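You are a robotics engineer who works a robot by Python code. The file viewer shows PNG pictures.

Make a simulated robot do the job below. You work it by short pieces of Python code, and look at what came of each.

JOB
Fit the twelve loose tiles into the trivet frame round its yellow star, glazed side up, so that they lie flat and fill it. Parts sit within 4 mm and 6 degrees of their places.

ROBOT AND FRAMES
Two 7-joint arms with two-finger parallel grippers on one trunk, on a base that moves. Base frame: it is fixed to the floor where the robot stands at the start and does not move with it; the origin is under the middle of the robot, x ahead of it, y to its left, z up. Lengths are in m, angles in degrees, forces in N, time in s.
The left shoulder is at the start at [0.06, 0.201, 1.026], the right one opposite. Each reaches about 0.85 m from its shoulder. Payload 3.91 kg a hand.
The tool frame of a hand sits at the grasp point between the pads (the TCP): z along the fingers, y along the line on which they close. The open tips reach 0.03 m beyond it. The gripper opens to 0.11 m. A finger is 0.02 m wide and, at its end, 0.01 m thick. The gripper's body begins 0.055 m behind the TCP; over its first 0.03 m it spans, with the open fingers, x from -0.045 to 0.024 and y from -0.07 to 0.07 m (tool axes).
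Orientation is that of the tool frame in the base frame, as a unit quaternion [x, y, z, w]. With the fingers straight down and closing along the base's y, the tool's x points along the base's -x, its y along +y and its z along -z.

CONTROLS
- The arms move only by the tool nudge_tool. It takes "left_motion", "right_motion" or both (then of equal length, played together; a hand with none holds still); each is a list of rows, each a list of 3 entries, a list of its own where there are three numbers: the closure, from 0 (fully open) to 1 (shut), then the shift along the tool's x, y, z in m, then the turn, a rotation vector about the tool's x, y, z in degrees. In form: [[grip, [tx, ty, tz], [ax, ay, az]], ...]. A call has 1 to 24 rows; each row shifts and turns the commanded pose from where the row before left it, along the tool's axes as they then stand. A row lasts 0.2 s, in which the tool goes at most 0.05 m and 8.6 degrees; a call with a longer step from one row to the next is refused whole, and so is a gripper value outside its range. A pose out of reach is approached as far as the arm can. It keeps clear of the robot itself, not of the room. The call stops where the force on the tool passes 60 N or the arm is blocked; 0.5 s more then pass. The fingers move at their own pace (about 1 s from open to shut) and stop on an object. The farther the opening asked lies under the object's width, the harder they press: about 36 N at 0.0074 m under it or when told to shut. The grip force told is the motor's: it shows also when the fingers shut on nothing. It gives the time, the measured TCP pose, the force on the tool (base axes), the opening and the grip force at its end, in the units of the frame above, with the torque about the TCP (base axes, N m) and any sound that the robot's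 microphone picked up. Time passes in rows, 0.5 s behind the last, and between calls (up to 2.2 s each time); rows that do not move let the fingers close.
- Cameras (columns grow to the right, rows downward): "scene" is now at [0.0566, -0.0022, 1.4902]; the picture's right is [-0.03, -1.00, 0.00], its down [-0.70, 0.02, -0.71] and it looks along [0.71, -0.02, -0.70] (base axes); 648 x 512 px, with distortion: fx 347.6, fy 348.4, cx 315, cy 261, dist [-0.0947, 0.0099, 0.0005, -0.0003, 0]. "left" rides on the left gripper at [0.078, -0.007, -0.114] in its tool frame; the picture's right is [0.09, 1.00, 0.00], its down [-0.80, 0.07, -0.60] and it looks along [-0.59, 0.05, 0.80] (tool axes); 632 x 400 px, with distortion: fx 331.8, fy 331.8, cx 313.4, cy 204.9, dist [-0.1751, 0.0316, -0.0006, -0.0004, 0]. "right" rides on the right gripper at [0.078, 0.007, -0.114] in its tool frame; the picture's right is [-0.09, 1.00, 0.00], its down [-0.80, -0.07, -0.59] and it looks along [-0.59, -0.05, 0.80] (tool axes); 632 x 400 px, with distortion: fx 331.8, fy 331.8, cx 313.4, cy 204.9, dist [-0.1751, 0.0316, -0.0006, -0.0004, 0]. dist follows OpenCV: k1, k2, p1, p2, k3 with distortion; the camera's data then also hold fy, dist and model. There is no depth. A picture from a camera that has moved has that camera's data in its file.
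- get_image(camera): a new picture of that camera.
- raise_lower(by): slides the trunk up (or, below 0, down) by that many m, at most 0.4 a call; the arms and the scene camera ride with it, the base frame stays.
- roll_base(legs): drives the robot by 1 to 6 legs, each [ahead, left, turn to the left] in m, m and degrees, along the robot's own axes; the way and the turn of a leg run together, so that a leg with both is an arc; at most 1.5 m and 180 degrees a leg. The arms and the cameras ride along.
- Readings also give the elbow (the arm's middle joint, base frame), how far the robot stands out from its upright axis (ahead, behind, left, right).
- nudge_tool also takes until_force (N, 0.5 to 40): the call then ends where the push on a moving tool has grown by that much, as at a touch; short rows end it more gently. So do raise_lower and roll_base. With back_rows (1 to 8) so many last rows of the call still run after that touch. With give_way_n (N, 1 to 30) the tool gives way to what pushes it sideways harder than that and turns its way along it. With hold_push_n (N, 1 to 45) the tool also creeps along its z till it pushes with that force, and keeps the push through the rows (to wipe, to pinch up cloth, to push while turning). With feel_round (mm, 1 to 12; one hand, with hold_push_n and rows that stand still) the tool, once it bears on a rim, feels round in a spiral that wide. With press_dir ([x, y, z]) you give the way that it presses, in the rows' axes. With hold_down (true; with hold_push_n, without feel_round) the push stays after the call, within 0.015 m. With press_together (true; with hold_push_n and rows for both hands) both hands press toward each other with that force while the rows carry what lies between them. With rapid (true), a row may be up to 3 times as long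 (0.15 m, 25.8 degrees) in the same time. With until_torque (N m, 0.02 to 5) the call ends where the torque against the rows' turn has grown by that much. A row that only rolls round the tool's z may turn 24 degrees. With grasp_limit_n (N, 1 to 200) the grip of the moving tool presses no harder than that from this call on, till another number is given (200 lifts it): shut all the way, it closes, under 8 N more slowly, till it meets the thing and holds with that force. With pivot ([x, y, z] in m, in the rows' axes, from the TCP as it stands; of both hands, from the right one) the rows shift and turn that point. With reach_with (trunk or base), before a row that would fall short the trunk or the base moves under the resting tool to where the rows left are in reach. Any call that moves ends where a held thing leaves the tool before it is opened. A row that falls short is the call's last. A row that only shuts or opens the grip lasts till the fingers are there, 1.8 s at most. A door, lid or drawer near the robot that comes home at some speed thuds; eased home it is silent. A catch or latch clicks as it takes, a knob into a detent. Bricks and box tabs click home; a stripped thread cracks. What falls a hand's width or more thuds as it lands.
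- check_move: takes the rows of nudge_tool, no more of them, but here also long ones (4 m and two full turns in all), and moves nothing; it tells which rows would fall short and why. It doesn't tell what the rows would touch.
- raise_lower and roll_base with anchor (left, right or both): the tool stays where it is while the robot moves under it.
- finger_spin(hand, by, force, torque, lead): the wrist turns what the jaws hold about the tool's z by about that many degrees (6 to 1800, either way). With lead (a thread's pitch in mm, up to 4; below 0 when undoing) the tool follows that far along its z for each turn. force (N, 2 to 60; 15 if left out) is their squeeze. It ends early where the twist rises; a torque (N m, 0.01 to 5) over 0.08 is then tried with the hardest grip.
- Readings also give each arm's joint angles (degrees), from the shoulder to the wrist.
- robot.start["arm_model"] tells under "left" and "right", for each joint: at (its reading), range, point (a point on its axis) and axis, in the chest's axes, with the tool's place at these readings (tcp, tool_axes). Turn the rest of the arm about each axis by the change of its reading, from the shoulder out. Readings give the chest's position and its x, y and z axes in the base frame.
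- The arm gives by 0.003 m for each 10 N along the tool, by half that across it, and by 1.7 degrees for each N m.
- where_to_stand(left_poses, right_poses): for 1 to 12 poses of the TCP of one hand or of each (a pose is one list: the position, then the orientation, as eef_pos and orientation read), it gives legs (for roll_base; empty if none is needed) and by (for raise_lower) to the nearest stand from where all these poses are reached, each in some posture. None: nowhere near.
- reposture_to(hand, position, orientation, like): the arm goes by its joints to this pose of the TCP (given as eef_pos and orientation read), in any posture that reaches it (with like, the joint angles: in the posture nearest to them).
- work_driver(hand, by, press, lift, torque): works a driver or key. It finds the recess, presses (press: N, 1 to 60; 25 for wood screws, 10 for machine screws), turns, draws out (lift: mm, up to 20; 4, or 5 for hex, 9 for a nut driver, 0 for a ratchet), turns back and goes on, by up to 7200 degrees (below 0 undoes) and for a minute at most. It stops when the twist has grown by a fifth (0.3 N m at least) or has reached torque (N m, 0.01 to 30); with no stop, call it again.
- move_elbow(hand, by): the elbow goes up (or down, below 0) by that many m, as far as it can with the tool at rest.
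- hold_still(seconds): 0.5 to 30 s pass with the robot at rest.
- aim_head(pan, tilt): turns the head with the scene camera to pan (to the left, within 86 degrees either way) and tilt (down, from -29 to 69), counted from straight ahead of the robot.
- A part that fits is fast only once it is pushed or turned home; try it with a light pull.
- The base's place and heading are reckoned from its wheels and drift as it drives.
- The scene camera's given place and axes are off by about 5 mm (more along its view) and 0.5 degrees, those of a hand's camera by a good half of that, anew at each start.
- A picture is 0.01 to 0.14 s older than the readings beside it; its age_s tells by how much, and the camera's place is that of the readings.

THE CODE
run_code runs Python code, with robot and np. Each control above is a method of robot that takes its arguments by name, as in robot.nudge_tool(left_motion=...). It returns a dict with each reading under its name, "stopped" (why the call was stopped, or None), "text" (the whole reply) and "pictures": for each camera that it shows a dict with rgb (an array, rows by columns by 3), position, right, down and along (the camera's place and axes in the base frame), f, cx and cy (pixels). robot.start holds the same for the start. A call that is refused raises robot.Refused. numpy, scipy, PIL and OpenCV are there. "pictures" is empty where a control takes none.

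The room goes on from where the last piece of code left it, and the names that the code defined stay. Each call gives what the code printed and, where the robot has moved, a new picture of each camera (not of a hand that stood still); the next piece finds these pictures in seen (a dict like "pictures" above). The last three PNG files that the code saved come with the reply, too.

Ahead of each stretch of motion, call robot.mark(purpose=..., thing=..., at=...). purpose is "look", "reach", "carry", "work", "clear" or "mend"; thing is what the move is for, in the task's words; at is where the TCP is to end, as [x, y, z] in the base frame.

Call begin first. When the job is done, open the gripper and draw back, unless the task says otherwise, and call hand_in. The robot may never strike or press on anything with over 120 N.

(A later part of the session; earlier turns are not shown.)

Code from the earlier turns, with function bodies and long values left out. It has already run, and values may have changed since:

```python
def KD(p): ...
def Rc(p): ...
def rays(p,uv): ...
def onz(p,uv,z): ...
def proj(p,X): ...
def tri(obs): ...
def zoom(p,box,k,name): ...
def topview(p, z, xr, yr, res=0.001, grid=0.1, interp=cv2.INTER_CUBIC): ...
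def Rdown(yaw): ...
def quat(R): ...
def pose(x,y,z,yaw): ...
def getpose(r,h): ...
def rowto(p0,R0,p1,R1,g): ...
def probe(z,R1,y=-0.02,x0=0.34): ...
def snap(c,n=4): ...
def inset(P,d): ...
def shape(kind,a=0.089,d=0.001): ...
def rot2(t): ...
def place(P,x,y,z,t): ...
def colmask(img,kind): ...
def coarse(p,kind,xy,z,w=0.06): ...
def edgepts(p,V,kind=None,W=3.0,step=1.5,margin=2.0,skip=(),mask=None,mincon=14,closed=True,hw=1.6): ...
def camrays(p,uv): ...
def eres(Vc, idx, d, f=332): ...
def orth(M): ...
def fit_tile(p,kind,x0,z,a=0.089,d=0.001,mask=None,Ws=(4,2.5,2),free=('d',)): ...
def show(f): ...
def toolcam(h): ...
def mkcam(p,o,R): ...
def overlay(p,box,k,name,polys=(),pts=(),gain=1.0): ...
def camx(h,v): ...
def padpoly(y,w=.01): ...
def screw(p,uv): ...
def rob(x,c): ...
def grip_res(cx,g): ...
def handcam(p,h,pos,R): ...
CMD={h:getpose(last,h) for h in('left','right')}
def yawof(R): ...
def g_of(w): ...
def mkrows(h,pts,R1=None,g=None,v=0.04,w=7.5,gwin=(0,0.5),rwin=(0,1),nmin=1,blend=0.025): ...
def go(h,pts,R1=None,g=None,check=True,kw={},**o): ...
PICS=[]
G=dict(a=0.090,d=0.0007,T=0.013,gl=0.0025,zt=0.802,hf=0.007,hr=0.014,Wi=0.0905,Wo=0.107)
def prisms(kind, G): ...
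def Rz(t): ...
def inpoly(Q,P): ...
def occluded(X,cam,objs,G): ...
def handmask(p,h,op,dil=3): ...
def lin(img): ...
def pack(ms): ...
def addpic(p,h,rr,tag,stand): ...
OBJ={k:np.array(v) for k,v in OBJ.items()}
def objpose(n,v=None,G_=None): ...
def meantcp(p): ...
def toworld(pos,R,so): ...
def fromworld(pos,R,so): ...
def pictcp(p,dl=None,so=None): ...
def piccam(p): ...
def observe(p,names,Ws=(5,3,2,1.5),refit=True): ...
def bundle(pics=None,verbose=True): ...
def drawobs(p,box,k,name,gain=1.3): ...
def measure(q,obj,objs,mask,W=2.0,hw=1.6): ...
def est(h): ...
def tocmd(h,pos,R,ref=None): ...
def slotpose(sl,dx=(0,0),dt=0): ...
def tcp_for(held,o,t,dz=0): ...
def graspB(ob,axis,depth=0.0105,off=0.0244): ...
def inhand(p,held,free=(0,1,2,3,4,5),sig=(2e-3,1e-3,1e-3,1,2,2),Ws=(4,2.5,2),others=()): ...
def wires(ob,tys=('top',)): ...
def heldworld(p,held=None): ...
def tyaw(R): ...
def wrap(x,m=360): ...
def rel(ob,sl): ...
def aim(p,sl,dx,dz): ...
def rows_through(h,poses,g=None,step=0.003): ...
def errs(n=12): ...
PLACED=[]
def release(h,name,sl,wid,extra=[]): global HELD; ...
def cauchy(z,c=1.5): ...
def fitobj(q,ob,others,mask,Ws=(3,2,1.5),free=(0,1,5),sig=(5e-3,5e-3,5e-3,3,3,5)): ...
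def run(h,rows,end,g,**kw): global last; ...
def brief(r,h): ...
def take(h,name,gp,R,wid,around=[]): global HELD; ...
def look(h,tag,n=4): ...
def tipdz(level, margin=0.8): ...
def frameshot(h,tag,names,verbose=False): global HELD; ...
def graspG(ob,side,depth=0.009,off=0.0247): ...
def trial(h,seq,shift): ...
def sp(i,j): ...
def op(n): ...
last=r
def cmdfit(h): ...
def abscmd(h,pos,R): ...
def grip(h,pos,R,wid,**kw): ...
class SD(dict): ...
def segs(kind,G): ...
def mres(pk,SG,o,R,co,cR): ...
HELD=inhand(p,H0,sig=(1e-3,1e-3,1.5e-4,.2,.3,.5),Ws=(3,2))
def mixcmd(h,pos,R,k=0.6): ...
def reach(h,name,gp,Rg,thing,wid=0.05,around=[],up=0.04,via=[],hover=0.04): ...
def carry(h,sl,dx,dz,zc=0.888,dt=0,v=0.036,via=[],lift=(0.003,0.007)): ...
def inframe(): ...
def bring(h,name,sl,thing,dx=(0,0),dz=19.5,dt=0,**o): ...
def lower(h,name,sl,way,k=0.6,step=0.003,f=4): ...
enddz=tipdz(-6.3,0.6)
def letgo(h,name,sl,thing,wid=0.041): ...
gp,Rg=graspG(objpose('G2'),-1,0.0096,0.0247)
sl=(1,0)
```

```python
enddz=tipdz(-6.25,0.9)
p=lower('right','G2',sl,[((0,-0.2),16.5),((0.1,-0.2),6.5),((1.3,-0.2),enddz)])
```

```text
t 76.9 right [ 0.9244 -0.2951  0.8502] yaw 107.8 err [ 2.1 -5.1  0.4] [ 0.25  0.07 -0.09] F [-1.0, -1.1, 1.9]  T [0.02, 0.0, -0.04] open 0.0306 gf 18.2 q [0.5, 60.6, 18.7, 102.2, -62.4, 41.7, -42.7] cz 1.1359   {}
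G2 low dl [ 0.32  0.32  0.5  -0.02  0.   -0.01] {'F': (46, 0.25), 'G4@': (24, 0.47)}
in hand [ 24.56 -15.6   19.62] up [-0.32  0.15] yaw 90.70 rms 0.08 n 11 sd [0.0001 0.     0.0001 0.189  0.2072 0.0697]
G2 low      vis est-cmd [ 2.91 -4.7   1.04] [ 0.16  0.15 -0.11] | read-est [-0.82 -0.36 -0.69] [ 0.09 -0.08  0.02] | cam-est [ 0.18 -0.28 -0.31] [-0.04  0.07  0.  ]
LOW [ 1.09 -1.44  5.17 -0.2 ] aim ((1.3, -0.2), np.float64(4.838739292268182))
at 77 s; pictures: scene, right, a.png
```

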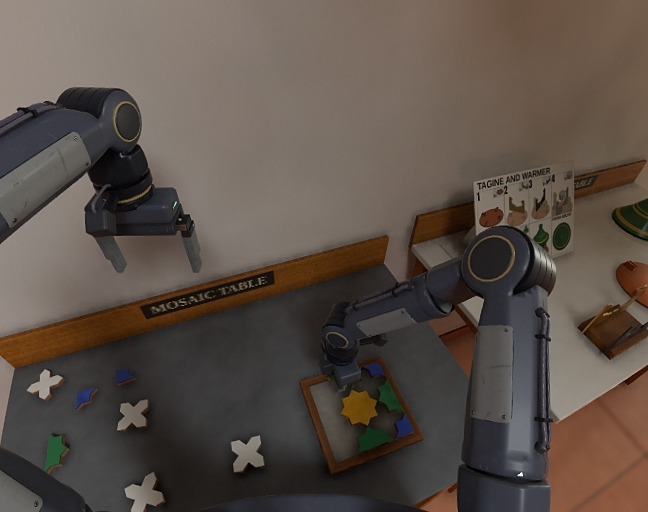

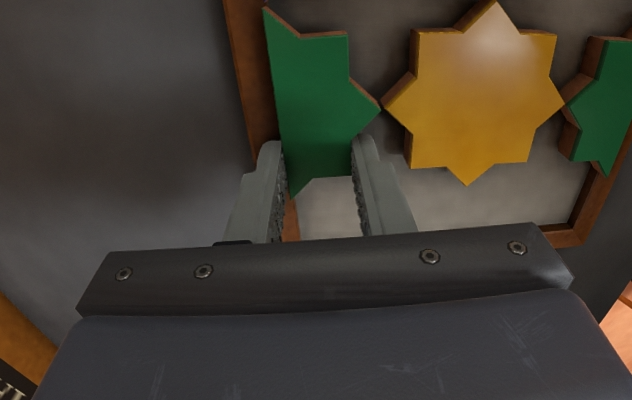

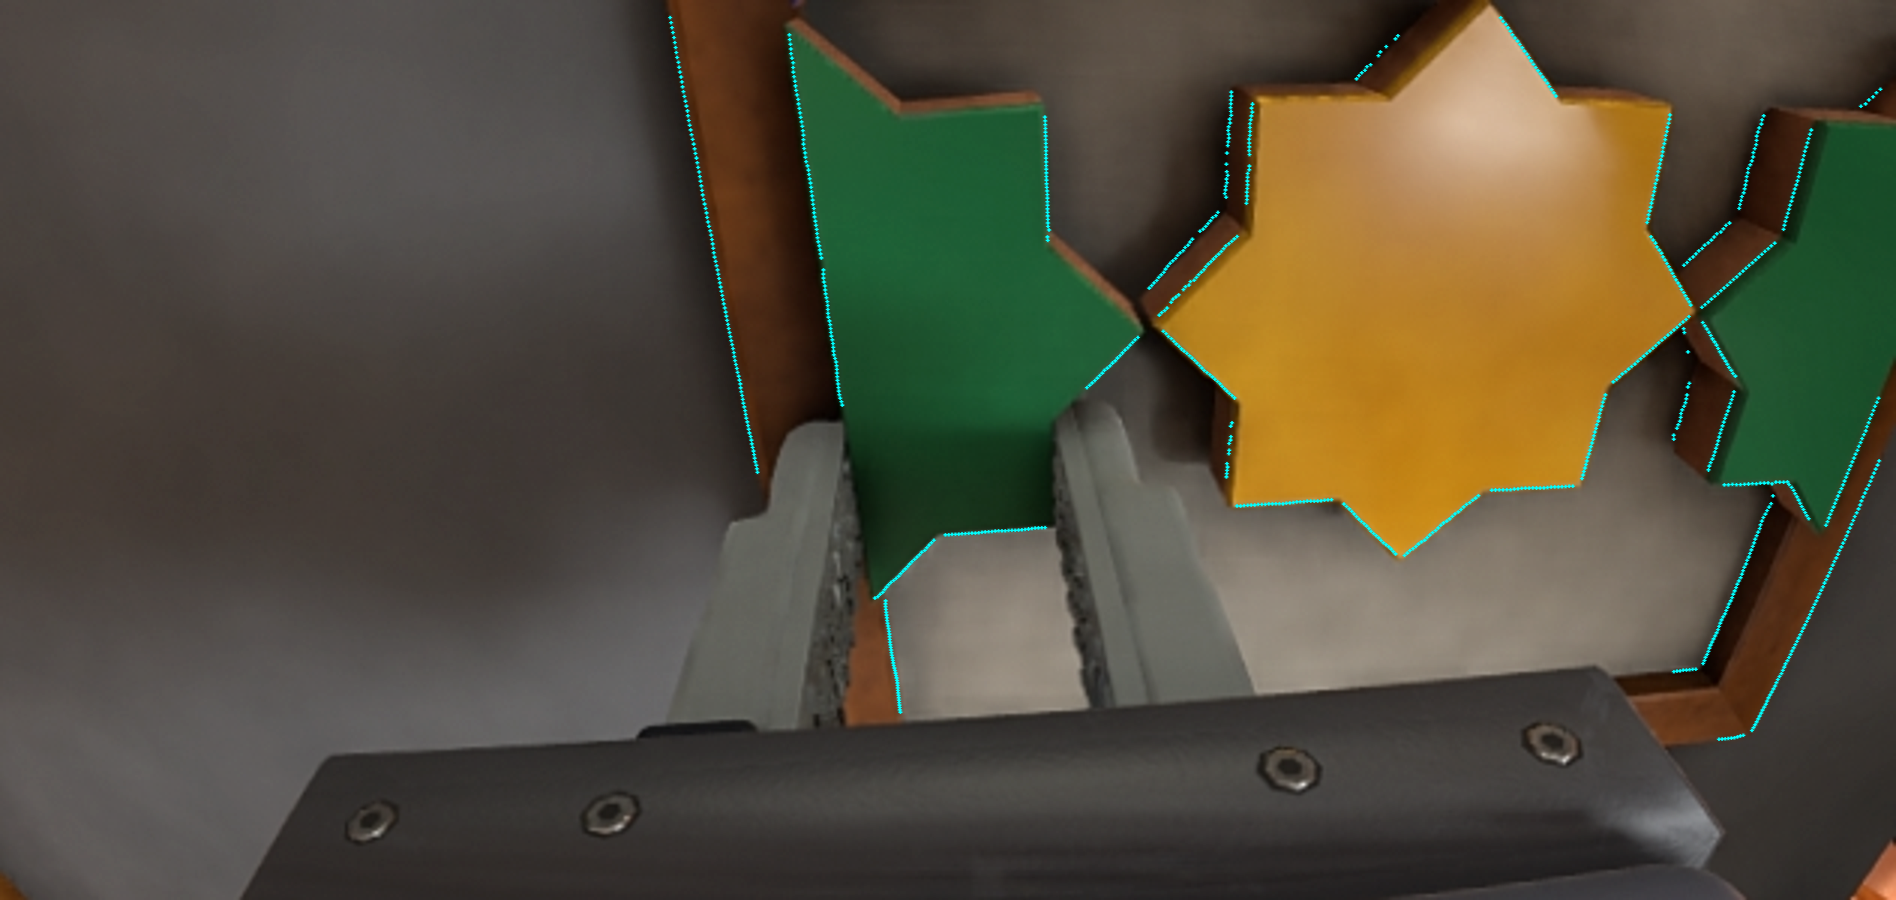

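```python
p=lower('right','G2',sl,[((1.0,-0.3),5.0)],k=1.0,f=5)
e=rel(heldworld(p),sl)
if abs(e[1])<0.9:
    p=letgo('right','G2',sl,'third green edge tile')
```

```text
t 77.3 right [ 0.9244 -0.295   0.8502] yaw 107.8 err [ 2.6 -5.9  0.5] [ 0.09  0.05 -0.29] F [-1.6, -2.5, 1.6]  T [-0.03, 0.07, 0.0] open 0.0306 gf 18.0 q [0.4, 60.7, 18.7, 102.1, -62.3, 41.7, -42.8] cz 1.1359   {}
G2 low dl [ 0.33  0.24  0.45  0.01  0.03 -0.03] {'F': (46, 0.25), 'G4@': (22, 0.15)}
in hand [ 24.59 -15.59  19.62] up [-0.29  0.16] yaw 90.68 rms 0.07 n 11 sd [0.0001 0.     0.0001 0.1891 0.2066 0.0713]
G2 low      vis est-cmd [ 3.39 -5.69  1.15] [ 0.1   0.18 -0.33] | read-est [-0.81 -0.26 -0.62] [-0.01 -0.13  0.04] | cam-est [ 0.14 -0.23 -0.27] [-0.01  0.07  0.01]
LOW [ 1.1  -1.48  5.13 -0.21] aim ((1.0, -0.3), 5.0)
at 77 s; pictures: scene, a.png
```

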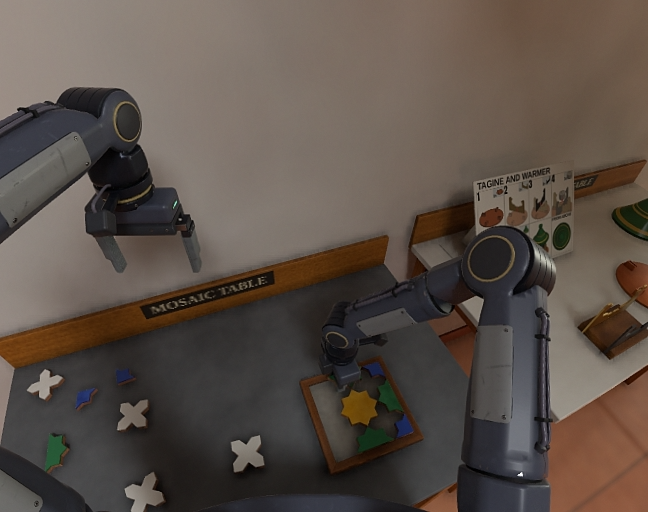

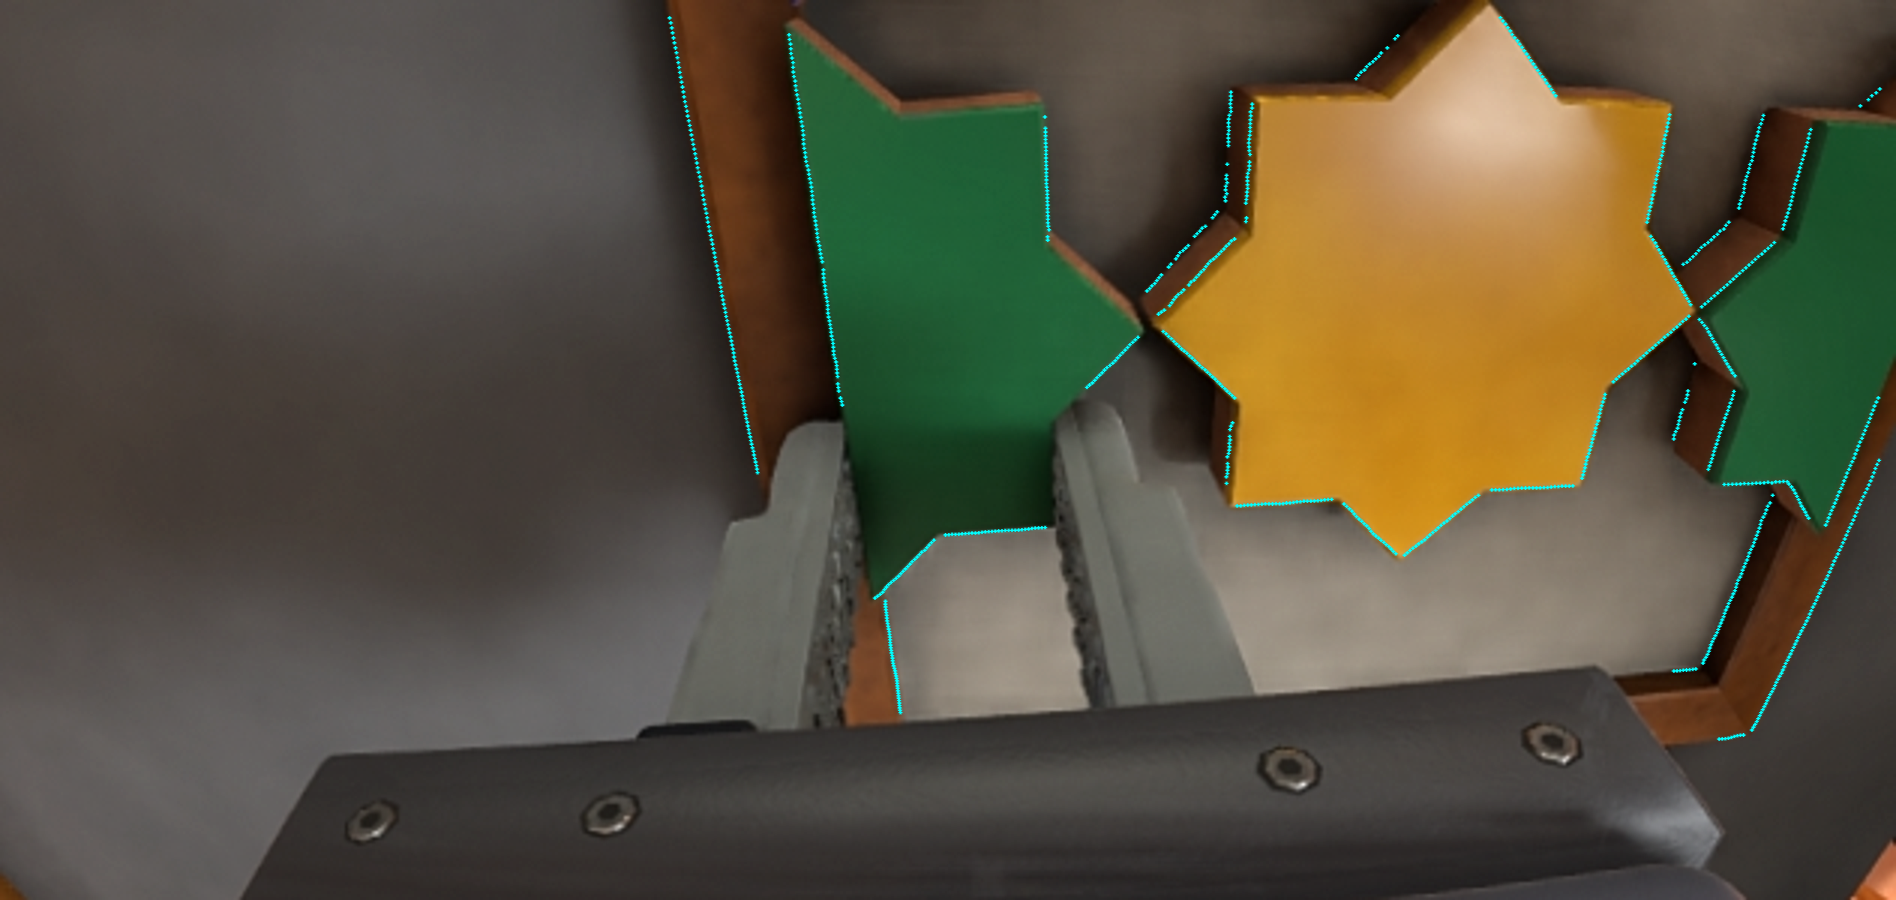

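```python
for p_ in PICS[-2:]: p_['touch']=True
for p_ in PICS:
    if p_['tag']=='G3 low': p_['touch']=True
w=aim(p,sl,(0.3,-0.1),5.3); cp,cR=abscmd('right',*w); print(rot2(-17.5)@(cp-CMD['right'][0])[:2]*1e3,(cp-CMD['right'][0])[2]*1e3)
rows,end,g=rows_through('right',[(cp,cR)],step=0.001)
r=run('right',rows,end,g)
p=frameshot('right','G2 low3',inframe()); e=rel(heldworld(p),sl); print(e)
if abs(e[1])<0.9 and e[0]>0:
    p=letgo('right','G2',sl,'third green edge tile')
```

```text
[-0.9906 -1.2878] 0.013015932144533338
t 77.8 right [ 0.9249 -0.2938  0.8517] yaw 107.8 err [ 3.6 -3.2  2. ] [ 0.43 -0.09 -0.21] F [-1.9, -1.5, 3.2]  T [-0.17, -0.01, -0.15] open 0.0306 gf 17.2 q [0.4, 60.7, 18.7, 102.2, -62.4, 41.6, -42.6] cz 1.1358   {}
G2 low3 dl [-0.13 -0.1  -0.34 -0.02  0.01 -0.01] {'F': (48, 0.36), 'G4@': (24, 0.4)}
in hand [ 24.58 -15.6   19.61] up [-0.31  0.15] yaw 90.70 rms 0.08 n 11 sd [0.0001 0.     0.0001 0.189  0.2069 0.07  ]
G2 low3     vis est-cmd [ 3.57 -3.65  0.88] [ 0.36 -0.02 -0.23] | read-est [0.07 0.42 1.13] [ 0.07 -0.08  0.02] | cam-est [ 0.19 -0.23 -0.45] [-0.04  0.06  0.  ]
[ 0.91 -0.85  4.86 -0.21]
t 79.0 right [ 0.9246 -0.2941  0.8519] yaw 107.8 err [ 3.3 -3.5  2.2] [ 0.5  -0.   -0.21] F [0.5, 1.5, 0.0] [-0.18, -0.2, -0.28] T [-0.01, 0.0, 0.03] open 0.041 gf 0.1 q [0.5, 60.6, 18.7, 102.3, -62.3, 41.5, -42.7] cz 1.1358   {}
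G2 free dl [-0.16 -0.03 -0.43 -0.   -0.01 -0.01] {'F': (46, 0.4), 'G4@': (24, 0.39), 'G2@': (13, 0.16)}
G2 free     vis est-cmd [ 3.26 -3.9   1.01] [ 0.45  0.06 -0.23] | read-est [0.07 0.38 1.21] [ 0.05 -0.06  0.02] | cam-est [ 0.24 -0.31 -0.34] [-0.04  0.07 -0.  ]
B1@ [ 0.31 -0.81  0.   -0.53] 
B2@ [-0.21 -0.86  0.   -0.21] 
G4@ [-0.86  1.39  0.    0.03] seen
G3@ [-1.09 -0.67  0.   -0.19] 
G2@ [ 0.48 -0.57  0.   -0.12] seen
free fit [ 0.47 -1.    0.4  -0.04] tilt [ 0.7 -0. ] 0.1555295682438741 [0.0001 0.0002 0.0003 0.2811 0.6731 0.068 ]
at 79 s; pictures: scene, right, a.png
```

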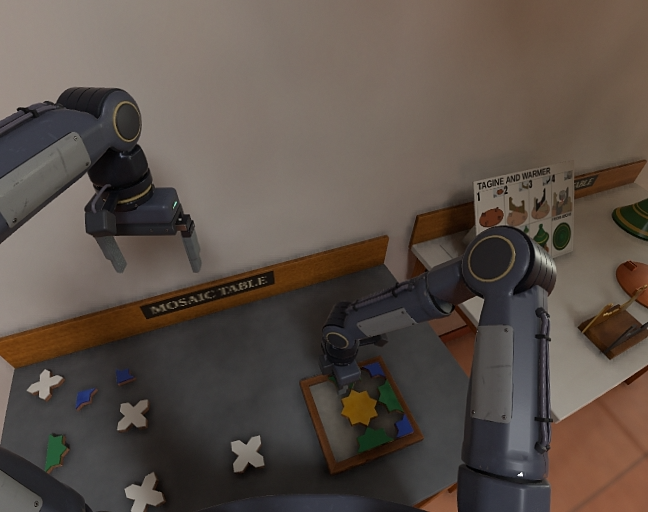

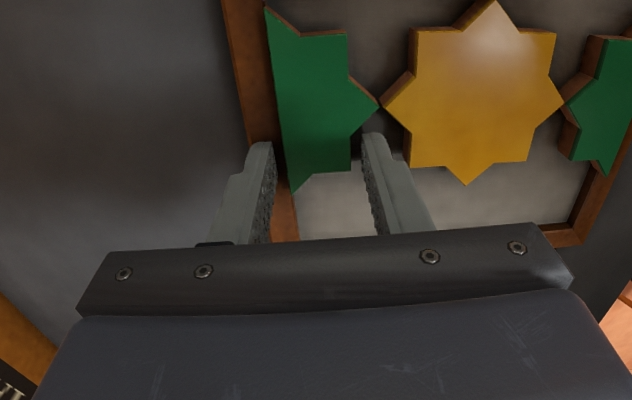

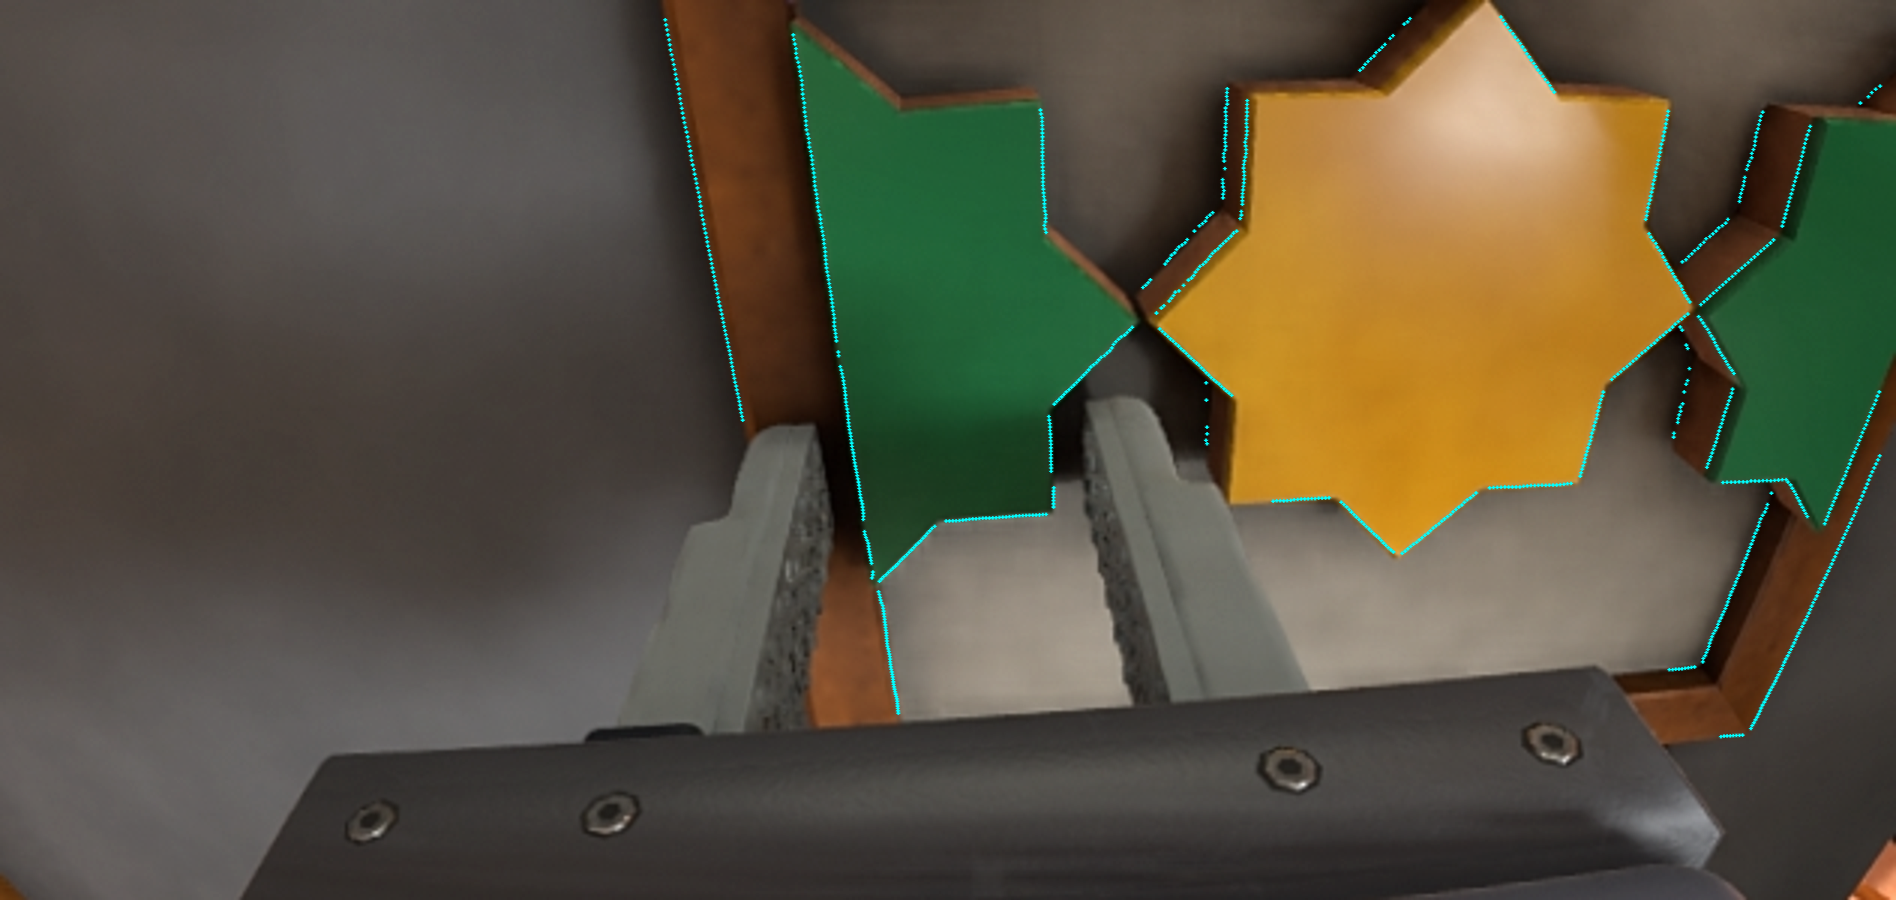

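```python
from scipy.optimize import minimize
def sdist(Q,P):
    A=P; B=np.roll(P,-1,0); E=B-A; t=np.clip(((Q[:,None]-A)*E).sum(-1)/(E*E).sum(-1),0,1)
    d=np.linalg.norm(Q[:,None]-(A+t[...,None]*E),axis=-1).min(1); return np.where(inpoly(Q,P),-d,d)
def neighbours():
    out={'S':shape('S',G['a'],G['d'])}
    for m,s_ in PLACED: out[m]=(place(shape(m[0],G['a'],G['d']),*OBJ[m][:2],0,OBJ[m][2])[:,:2]-OBJ['F'][:2])@rot2(OBJ['F'][2])
    return out
def clear(sl,v,NB=None,each=False):
    NB=neighbours() if NB is None else NB
    C=place(shape('C',G['a'],G['d']),sl[0]*G['a']+v[0]*1e-3,sl[1]*G['a']+v[1]*1e-3,0,v[2])[:,:2]
    d={m:min(sdist(C,P).min(),sdist(P,C).min())*1e3 for m,P in NB.items()}; d['rim']=(G['Wi']-np.abs(C).max())*1e3
    return {m:round(float(x),2) for m,x in d.items() if x<5} if each else min(d.values())
def bestc(sl):
    NB=neighbours(); b=max(((clear(sl,(x,y,t),NB)-0.02*abs(t),x,y,t) for x in np.arange(-1.6,1.7,0.2) for y in np.arange(-1.6,1.7,0.2) for t in(0,)))
    pts=np.array([(x,y) for x in np.arange(-3,3.1,0.2) for y in np.arange(-3,3.1,0.2) if clear(sl,(x,y,0),NB)>0.6*b[0]])
    c=pts.mean(0); return c.round(2),round(clear(sl,(*c,0),NB),2)
for s_ in((-.5,-.5),(.5,-.5)): c,m=bestc(s_); print(s_,c,m,clear(s_,(*c,0),each=True))
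def graspC(ob,near,depth=0.008):
    k,o,R=ob; return o+[0,0,0.03-depth],Rdown(near+wrap(tyaw(R)+45-near,90))
gp,Rg=graspC(objpose('C2'),103)
p=reach('right','C2',gp,Rg,'white cross tile',wid=0.078,around=['F','C1'],hover=0.036)
```

```text
(-0.5, -0.5) [-0.5  0. ] 0.89 {'S': 1.43, 'B2@': 1.03, 'G4@': 1.78, 'G3@': 0.89, 'rim': 1.01}
(0.5, -0.5) [ 0.09 -0.31] 1.2 {'S': 1.52, 'B1@': 1.65, 'G3@': 1.84, 'G2@': 1.2, 'rim': 1.2}
t 81.5 right [ 0.7703 -0.0954  0.8707] yaw 102.8 err [ 2.4 -3.5  1.1] [ 0.13 -0.03 -0.13] F [-0.5, -0.2, 0.1]  T [0.02, 0.01, 0.0] open 0.0778 gf 0.2 q [-34.2, 68.6, 21.7, 104.5, -58.7, 41.3, -2.5] cz 1.1345   {}
C2 [ 0.7688 -0.0941 57.9225] {'C2': (32, 0.13)}
C2 pre      vis est-cmd [ 3.   -4.08  0.32] [ 0.15  0.04 -0.03] | read-est [-0.58  0.61  0.78] [-0.02 -0.06 -0.1 ] | cam-est [-0.21 -0.35  0.9 ] [-0.    0.06 -0.08]
at 81 s; pictures: scene, right, b.png
```

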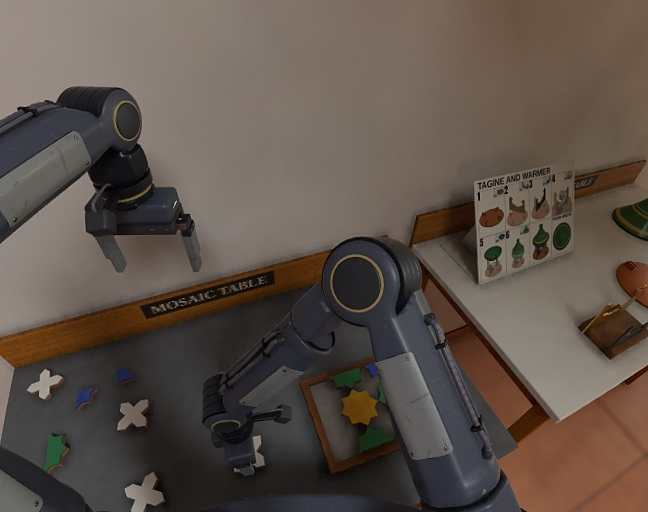

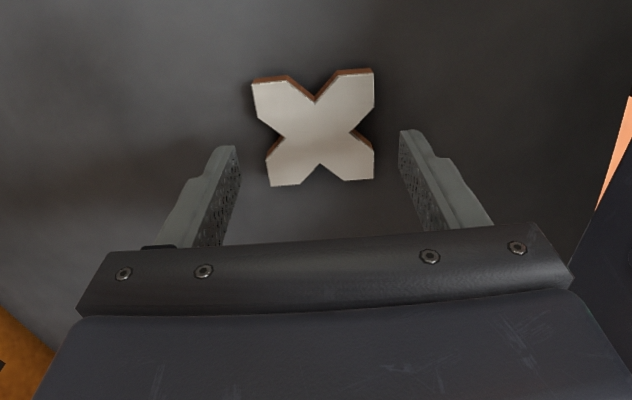

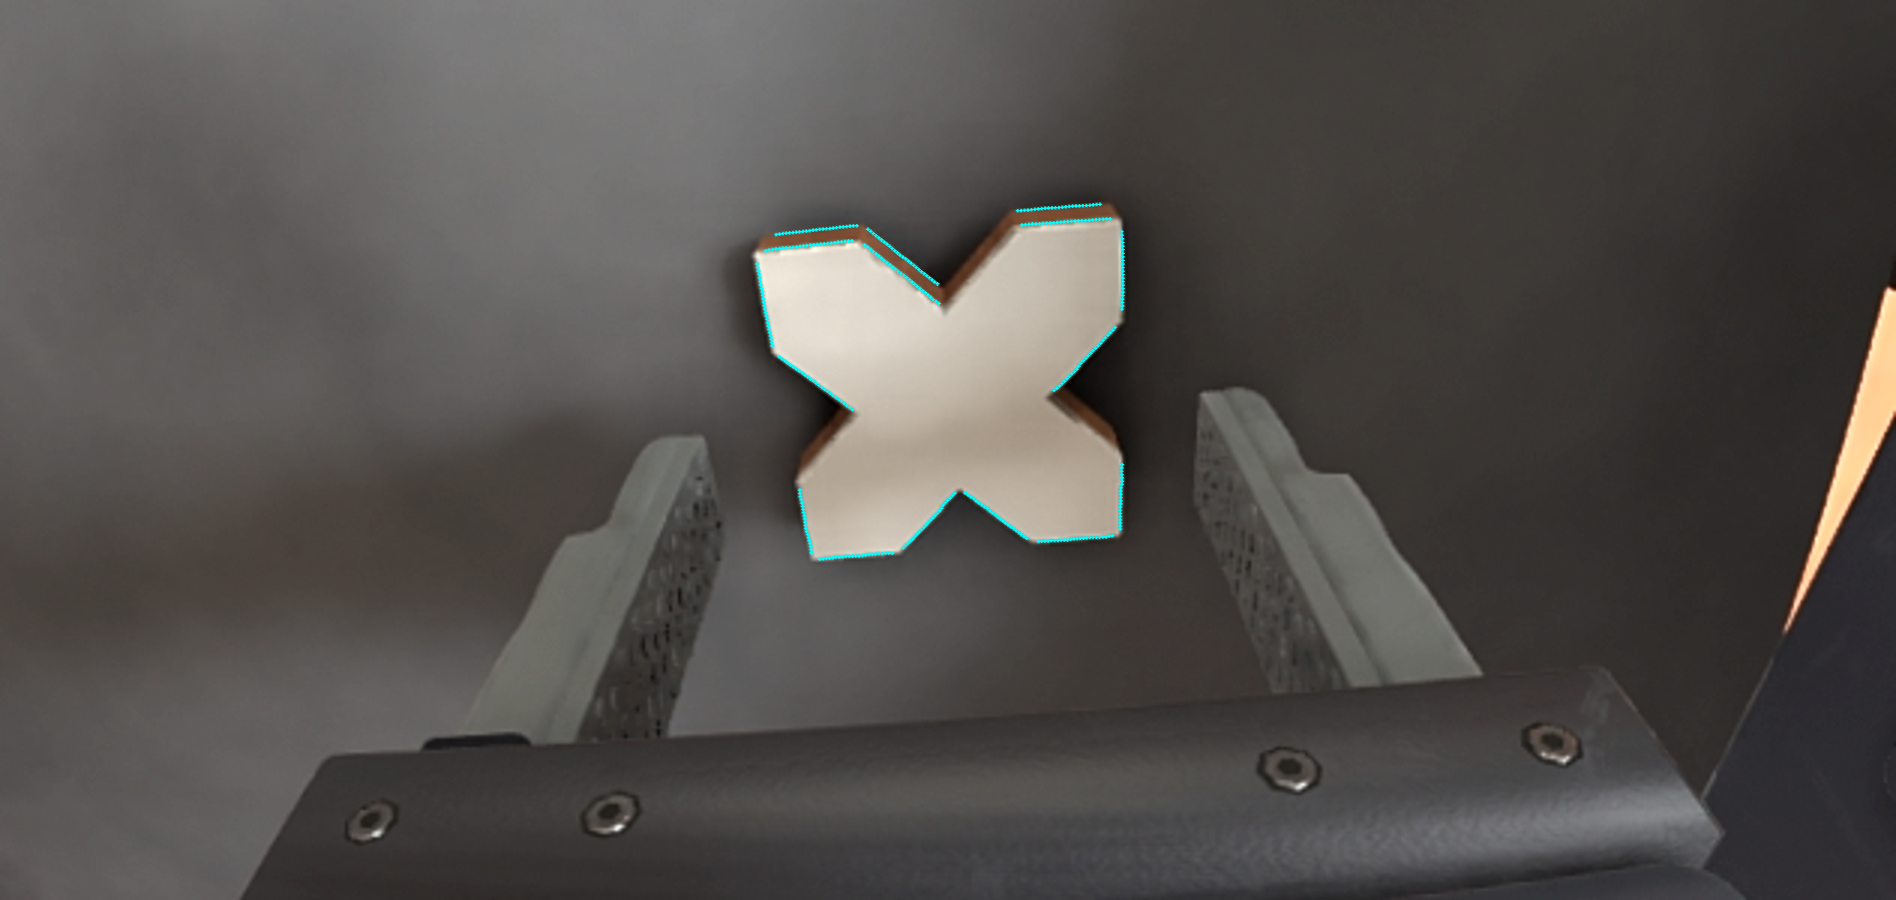

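```python
gp,Rg=graspC(objpose('C2'),103,0.0085)
p=take('right','C2',gp,Rg,0.0508,[]); H0=HELD
assert 0.053<last['right_opening']<0.058
sl=(-.5,-.5)
def cdt(sl,near):  # quarter turn of the cross that gives the hand the yaw nearest to near
    return min((0,90,180,270),key=lambda dt:abs(wrap(yawof(tcp_for(HELD,*slotpose(sl,dt=dt))[1])-near)))
dt=cdt(sl,62); tp1,tR1=tcp_for(HELD,*slotpose(sl,dt=dt),dz=0.01)
robot.mark(purpose='carry',thing='white cross tile',at=tp1.tolist())
r=go('right',[CMD['right'][0]+[0,0,0.010]],v=0.004)
look('right','C2 lifted'); p=PICS[-1]; H2=inhand(p,HELD,sig=(2e-3,2e-3,2e-3,2,5,2)); p['held']=HELD
overlay(p,(180,50,460,240),5,'b.png',[],p['heldpk']['pts'],1.1)
```

```text
t 83.4 right [ 0.7711 -0.0939  0.8366] yaw 102.9 err [ 3.3 -2.4  2.2] [ 0.38 -0.13  0.13] F [-1.1, 1.7, 2.0] [-0.1, -0.08, 0.35] T [-0.04, 0.02, -0.01] open 0.0547 gf 17.3 q [-35.1, 73.3, 18.4, 102.8, -61.8, 37.2, -0.5] cz 1.1345   {}
pred [ 0.6353  1.2276 21.8503]
in hand [-0.88 -0.07 21.84] up [0.1  0.05] yaw -134.90 rms 0.17 n 42 sd [0.0001 0.     0.0001 0.1549 0.1164 0.0649]
C2 pre      vis est-cmd [ 3.   -4.08  0.32] [ 0.16  0.04 -0.03] | read-est [-0.59  0.61  0.78] [-0.02 -0.06 -0.1 ] | cam-est [-0.21 -0.36  0.9 ] [-0.    0.06 -0.08]
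C2 held         est-cmd [ 3.93 -2.71  1.5 ] [ 0.33 -0.06  0.08] | read-est [-0.66  0.31  0.74] [ 0.05 -0.07  0.05] | cam-est [ 0.66 -0.31 -0.74] [-0.05  0.07 -0.05]
t 84.3 right [ 0.7706 -0.0951  0.8443] yaw 102.8 err [ 2.8 -3.6 -0.1] [0.36 0.03 0.04] F [-0.8, -0.2, -1.4]  T [0.03, -0.01, 0.04] open 0.0547 gf 17.8 q [-34.8, 71.9, 19.2, 103.4, -60.9, 38.0, -1.1] cz 1.1344   {}
in hand [-0.82 -0.06 21.82] up [0.14 0.22] yaw -134.87 rms 0.16 n 42 sd [0.0001 0.     0.0001 0.1791 0.1195 0.0701]
at 84 s; pictures: scene, right, a.png, b.png
```

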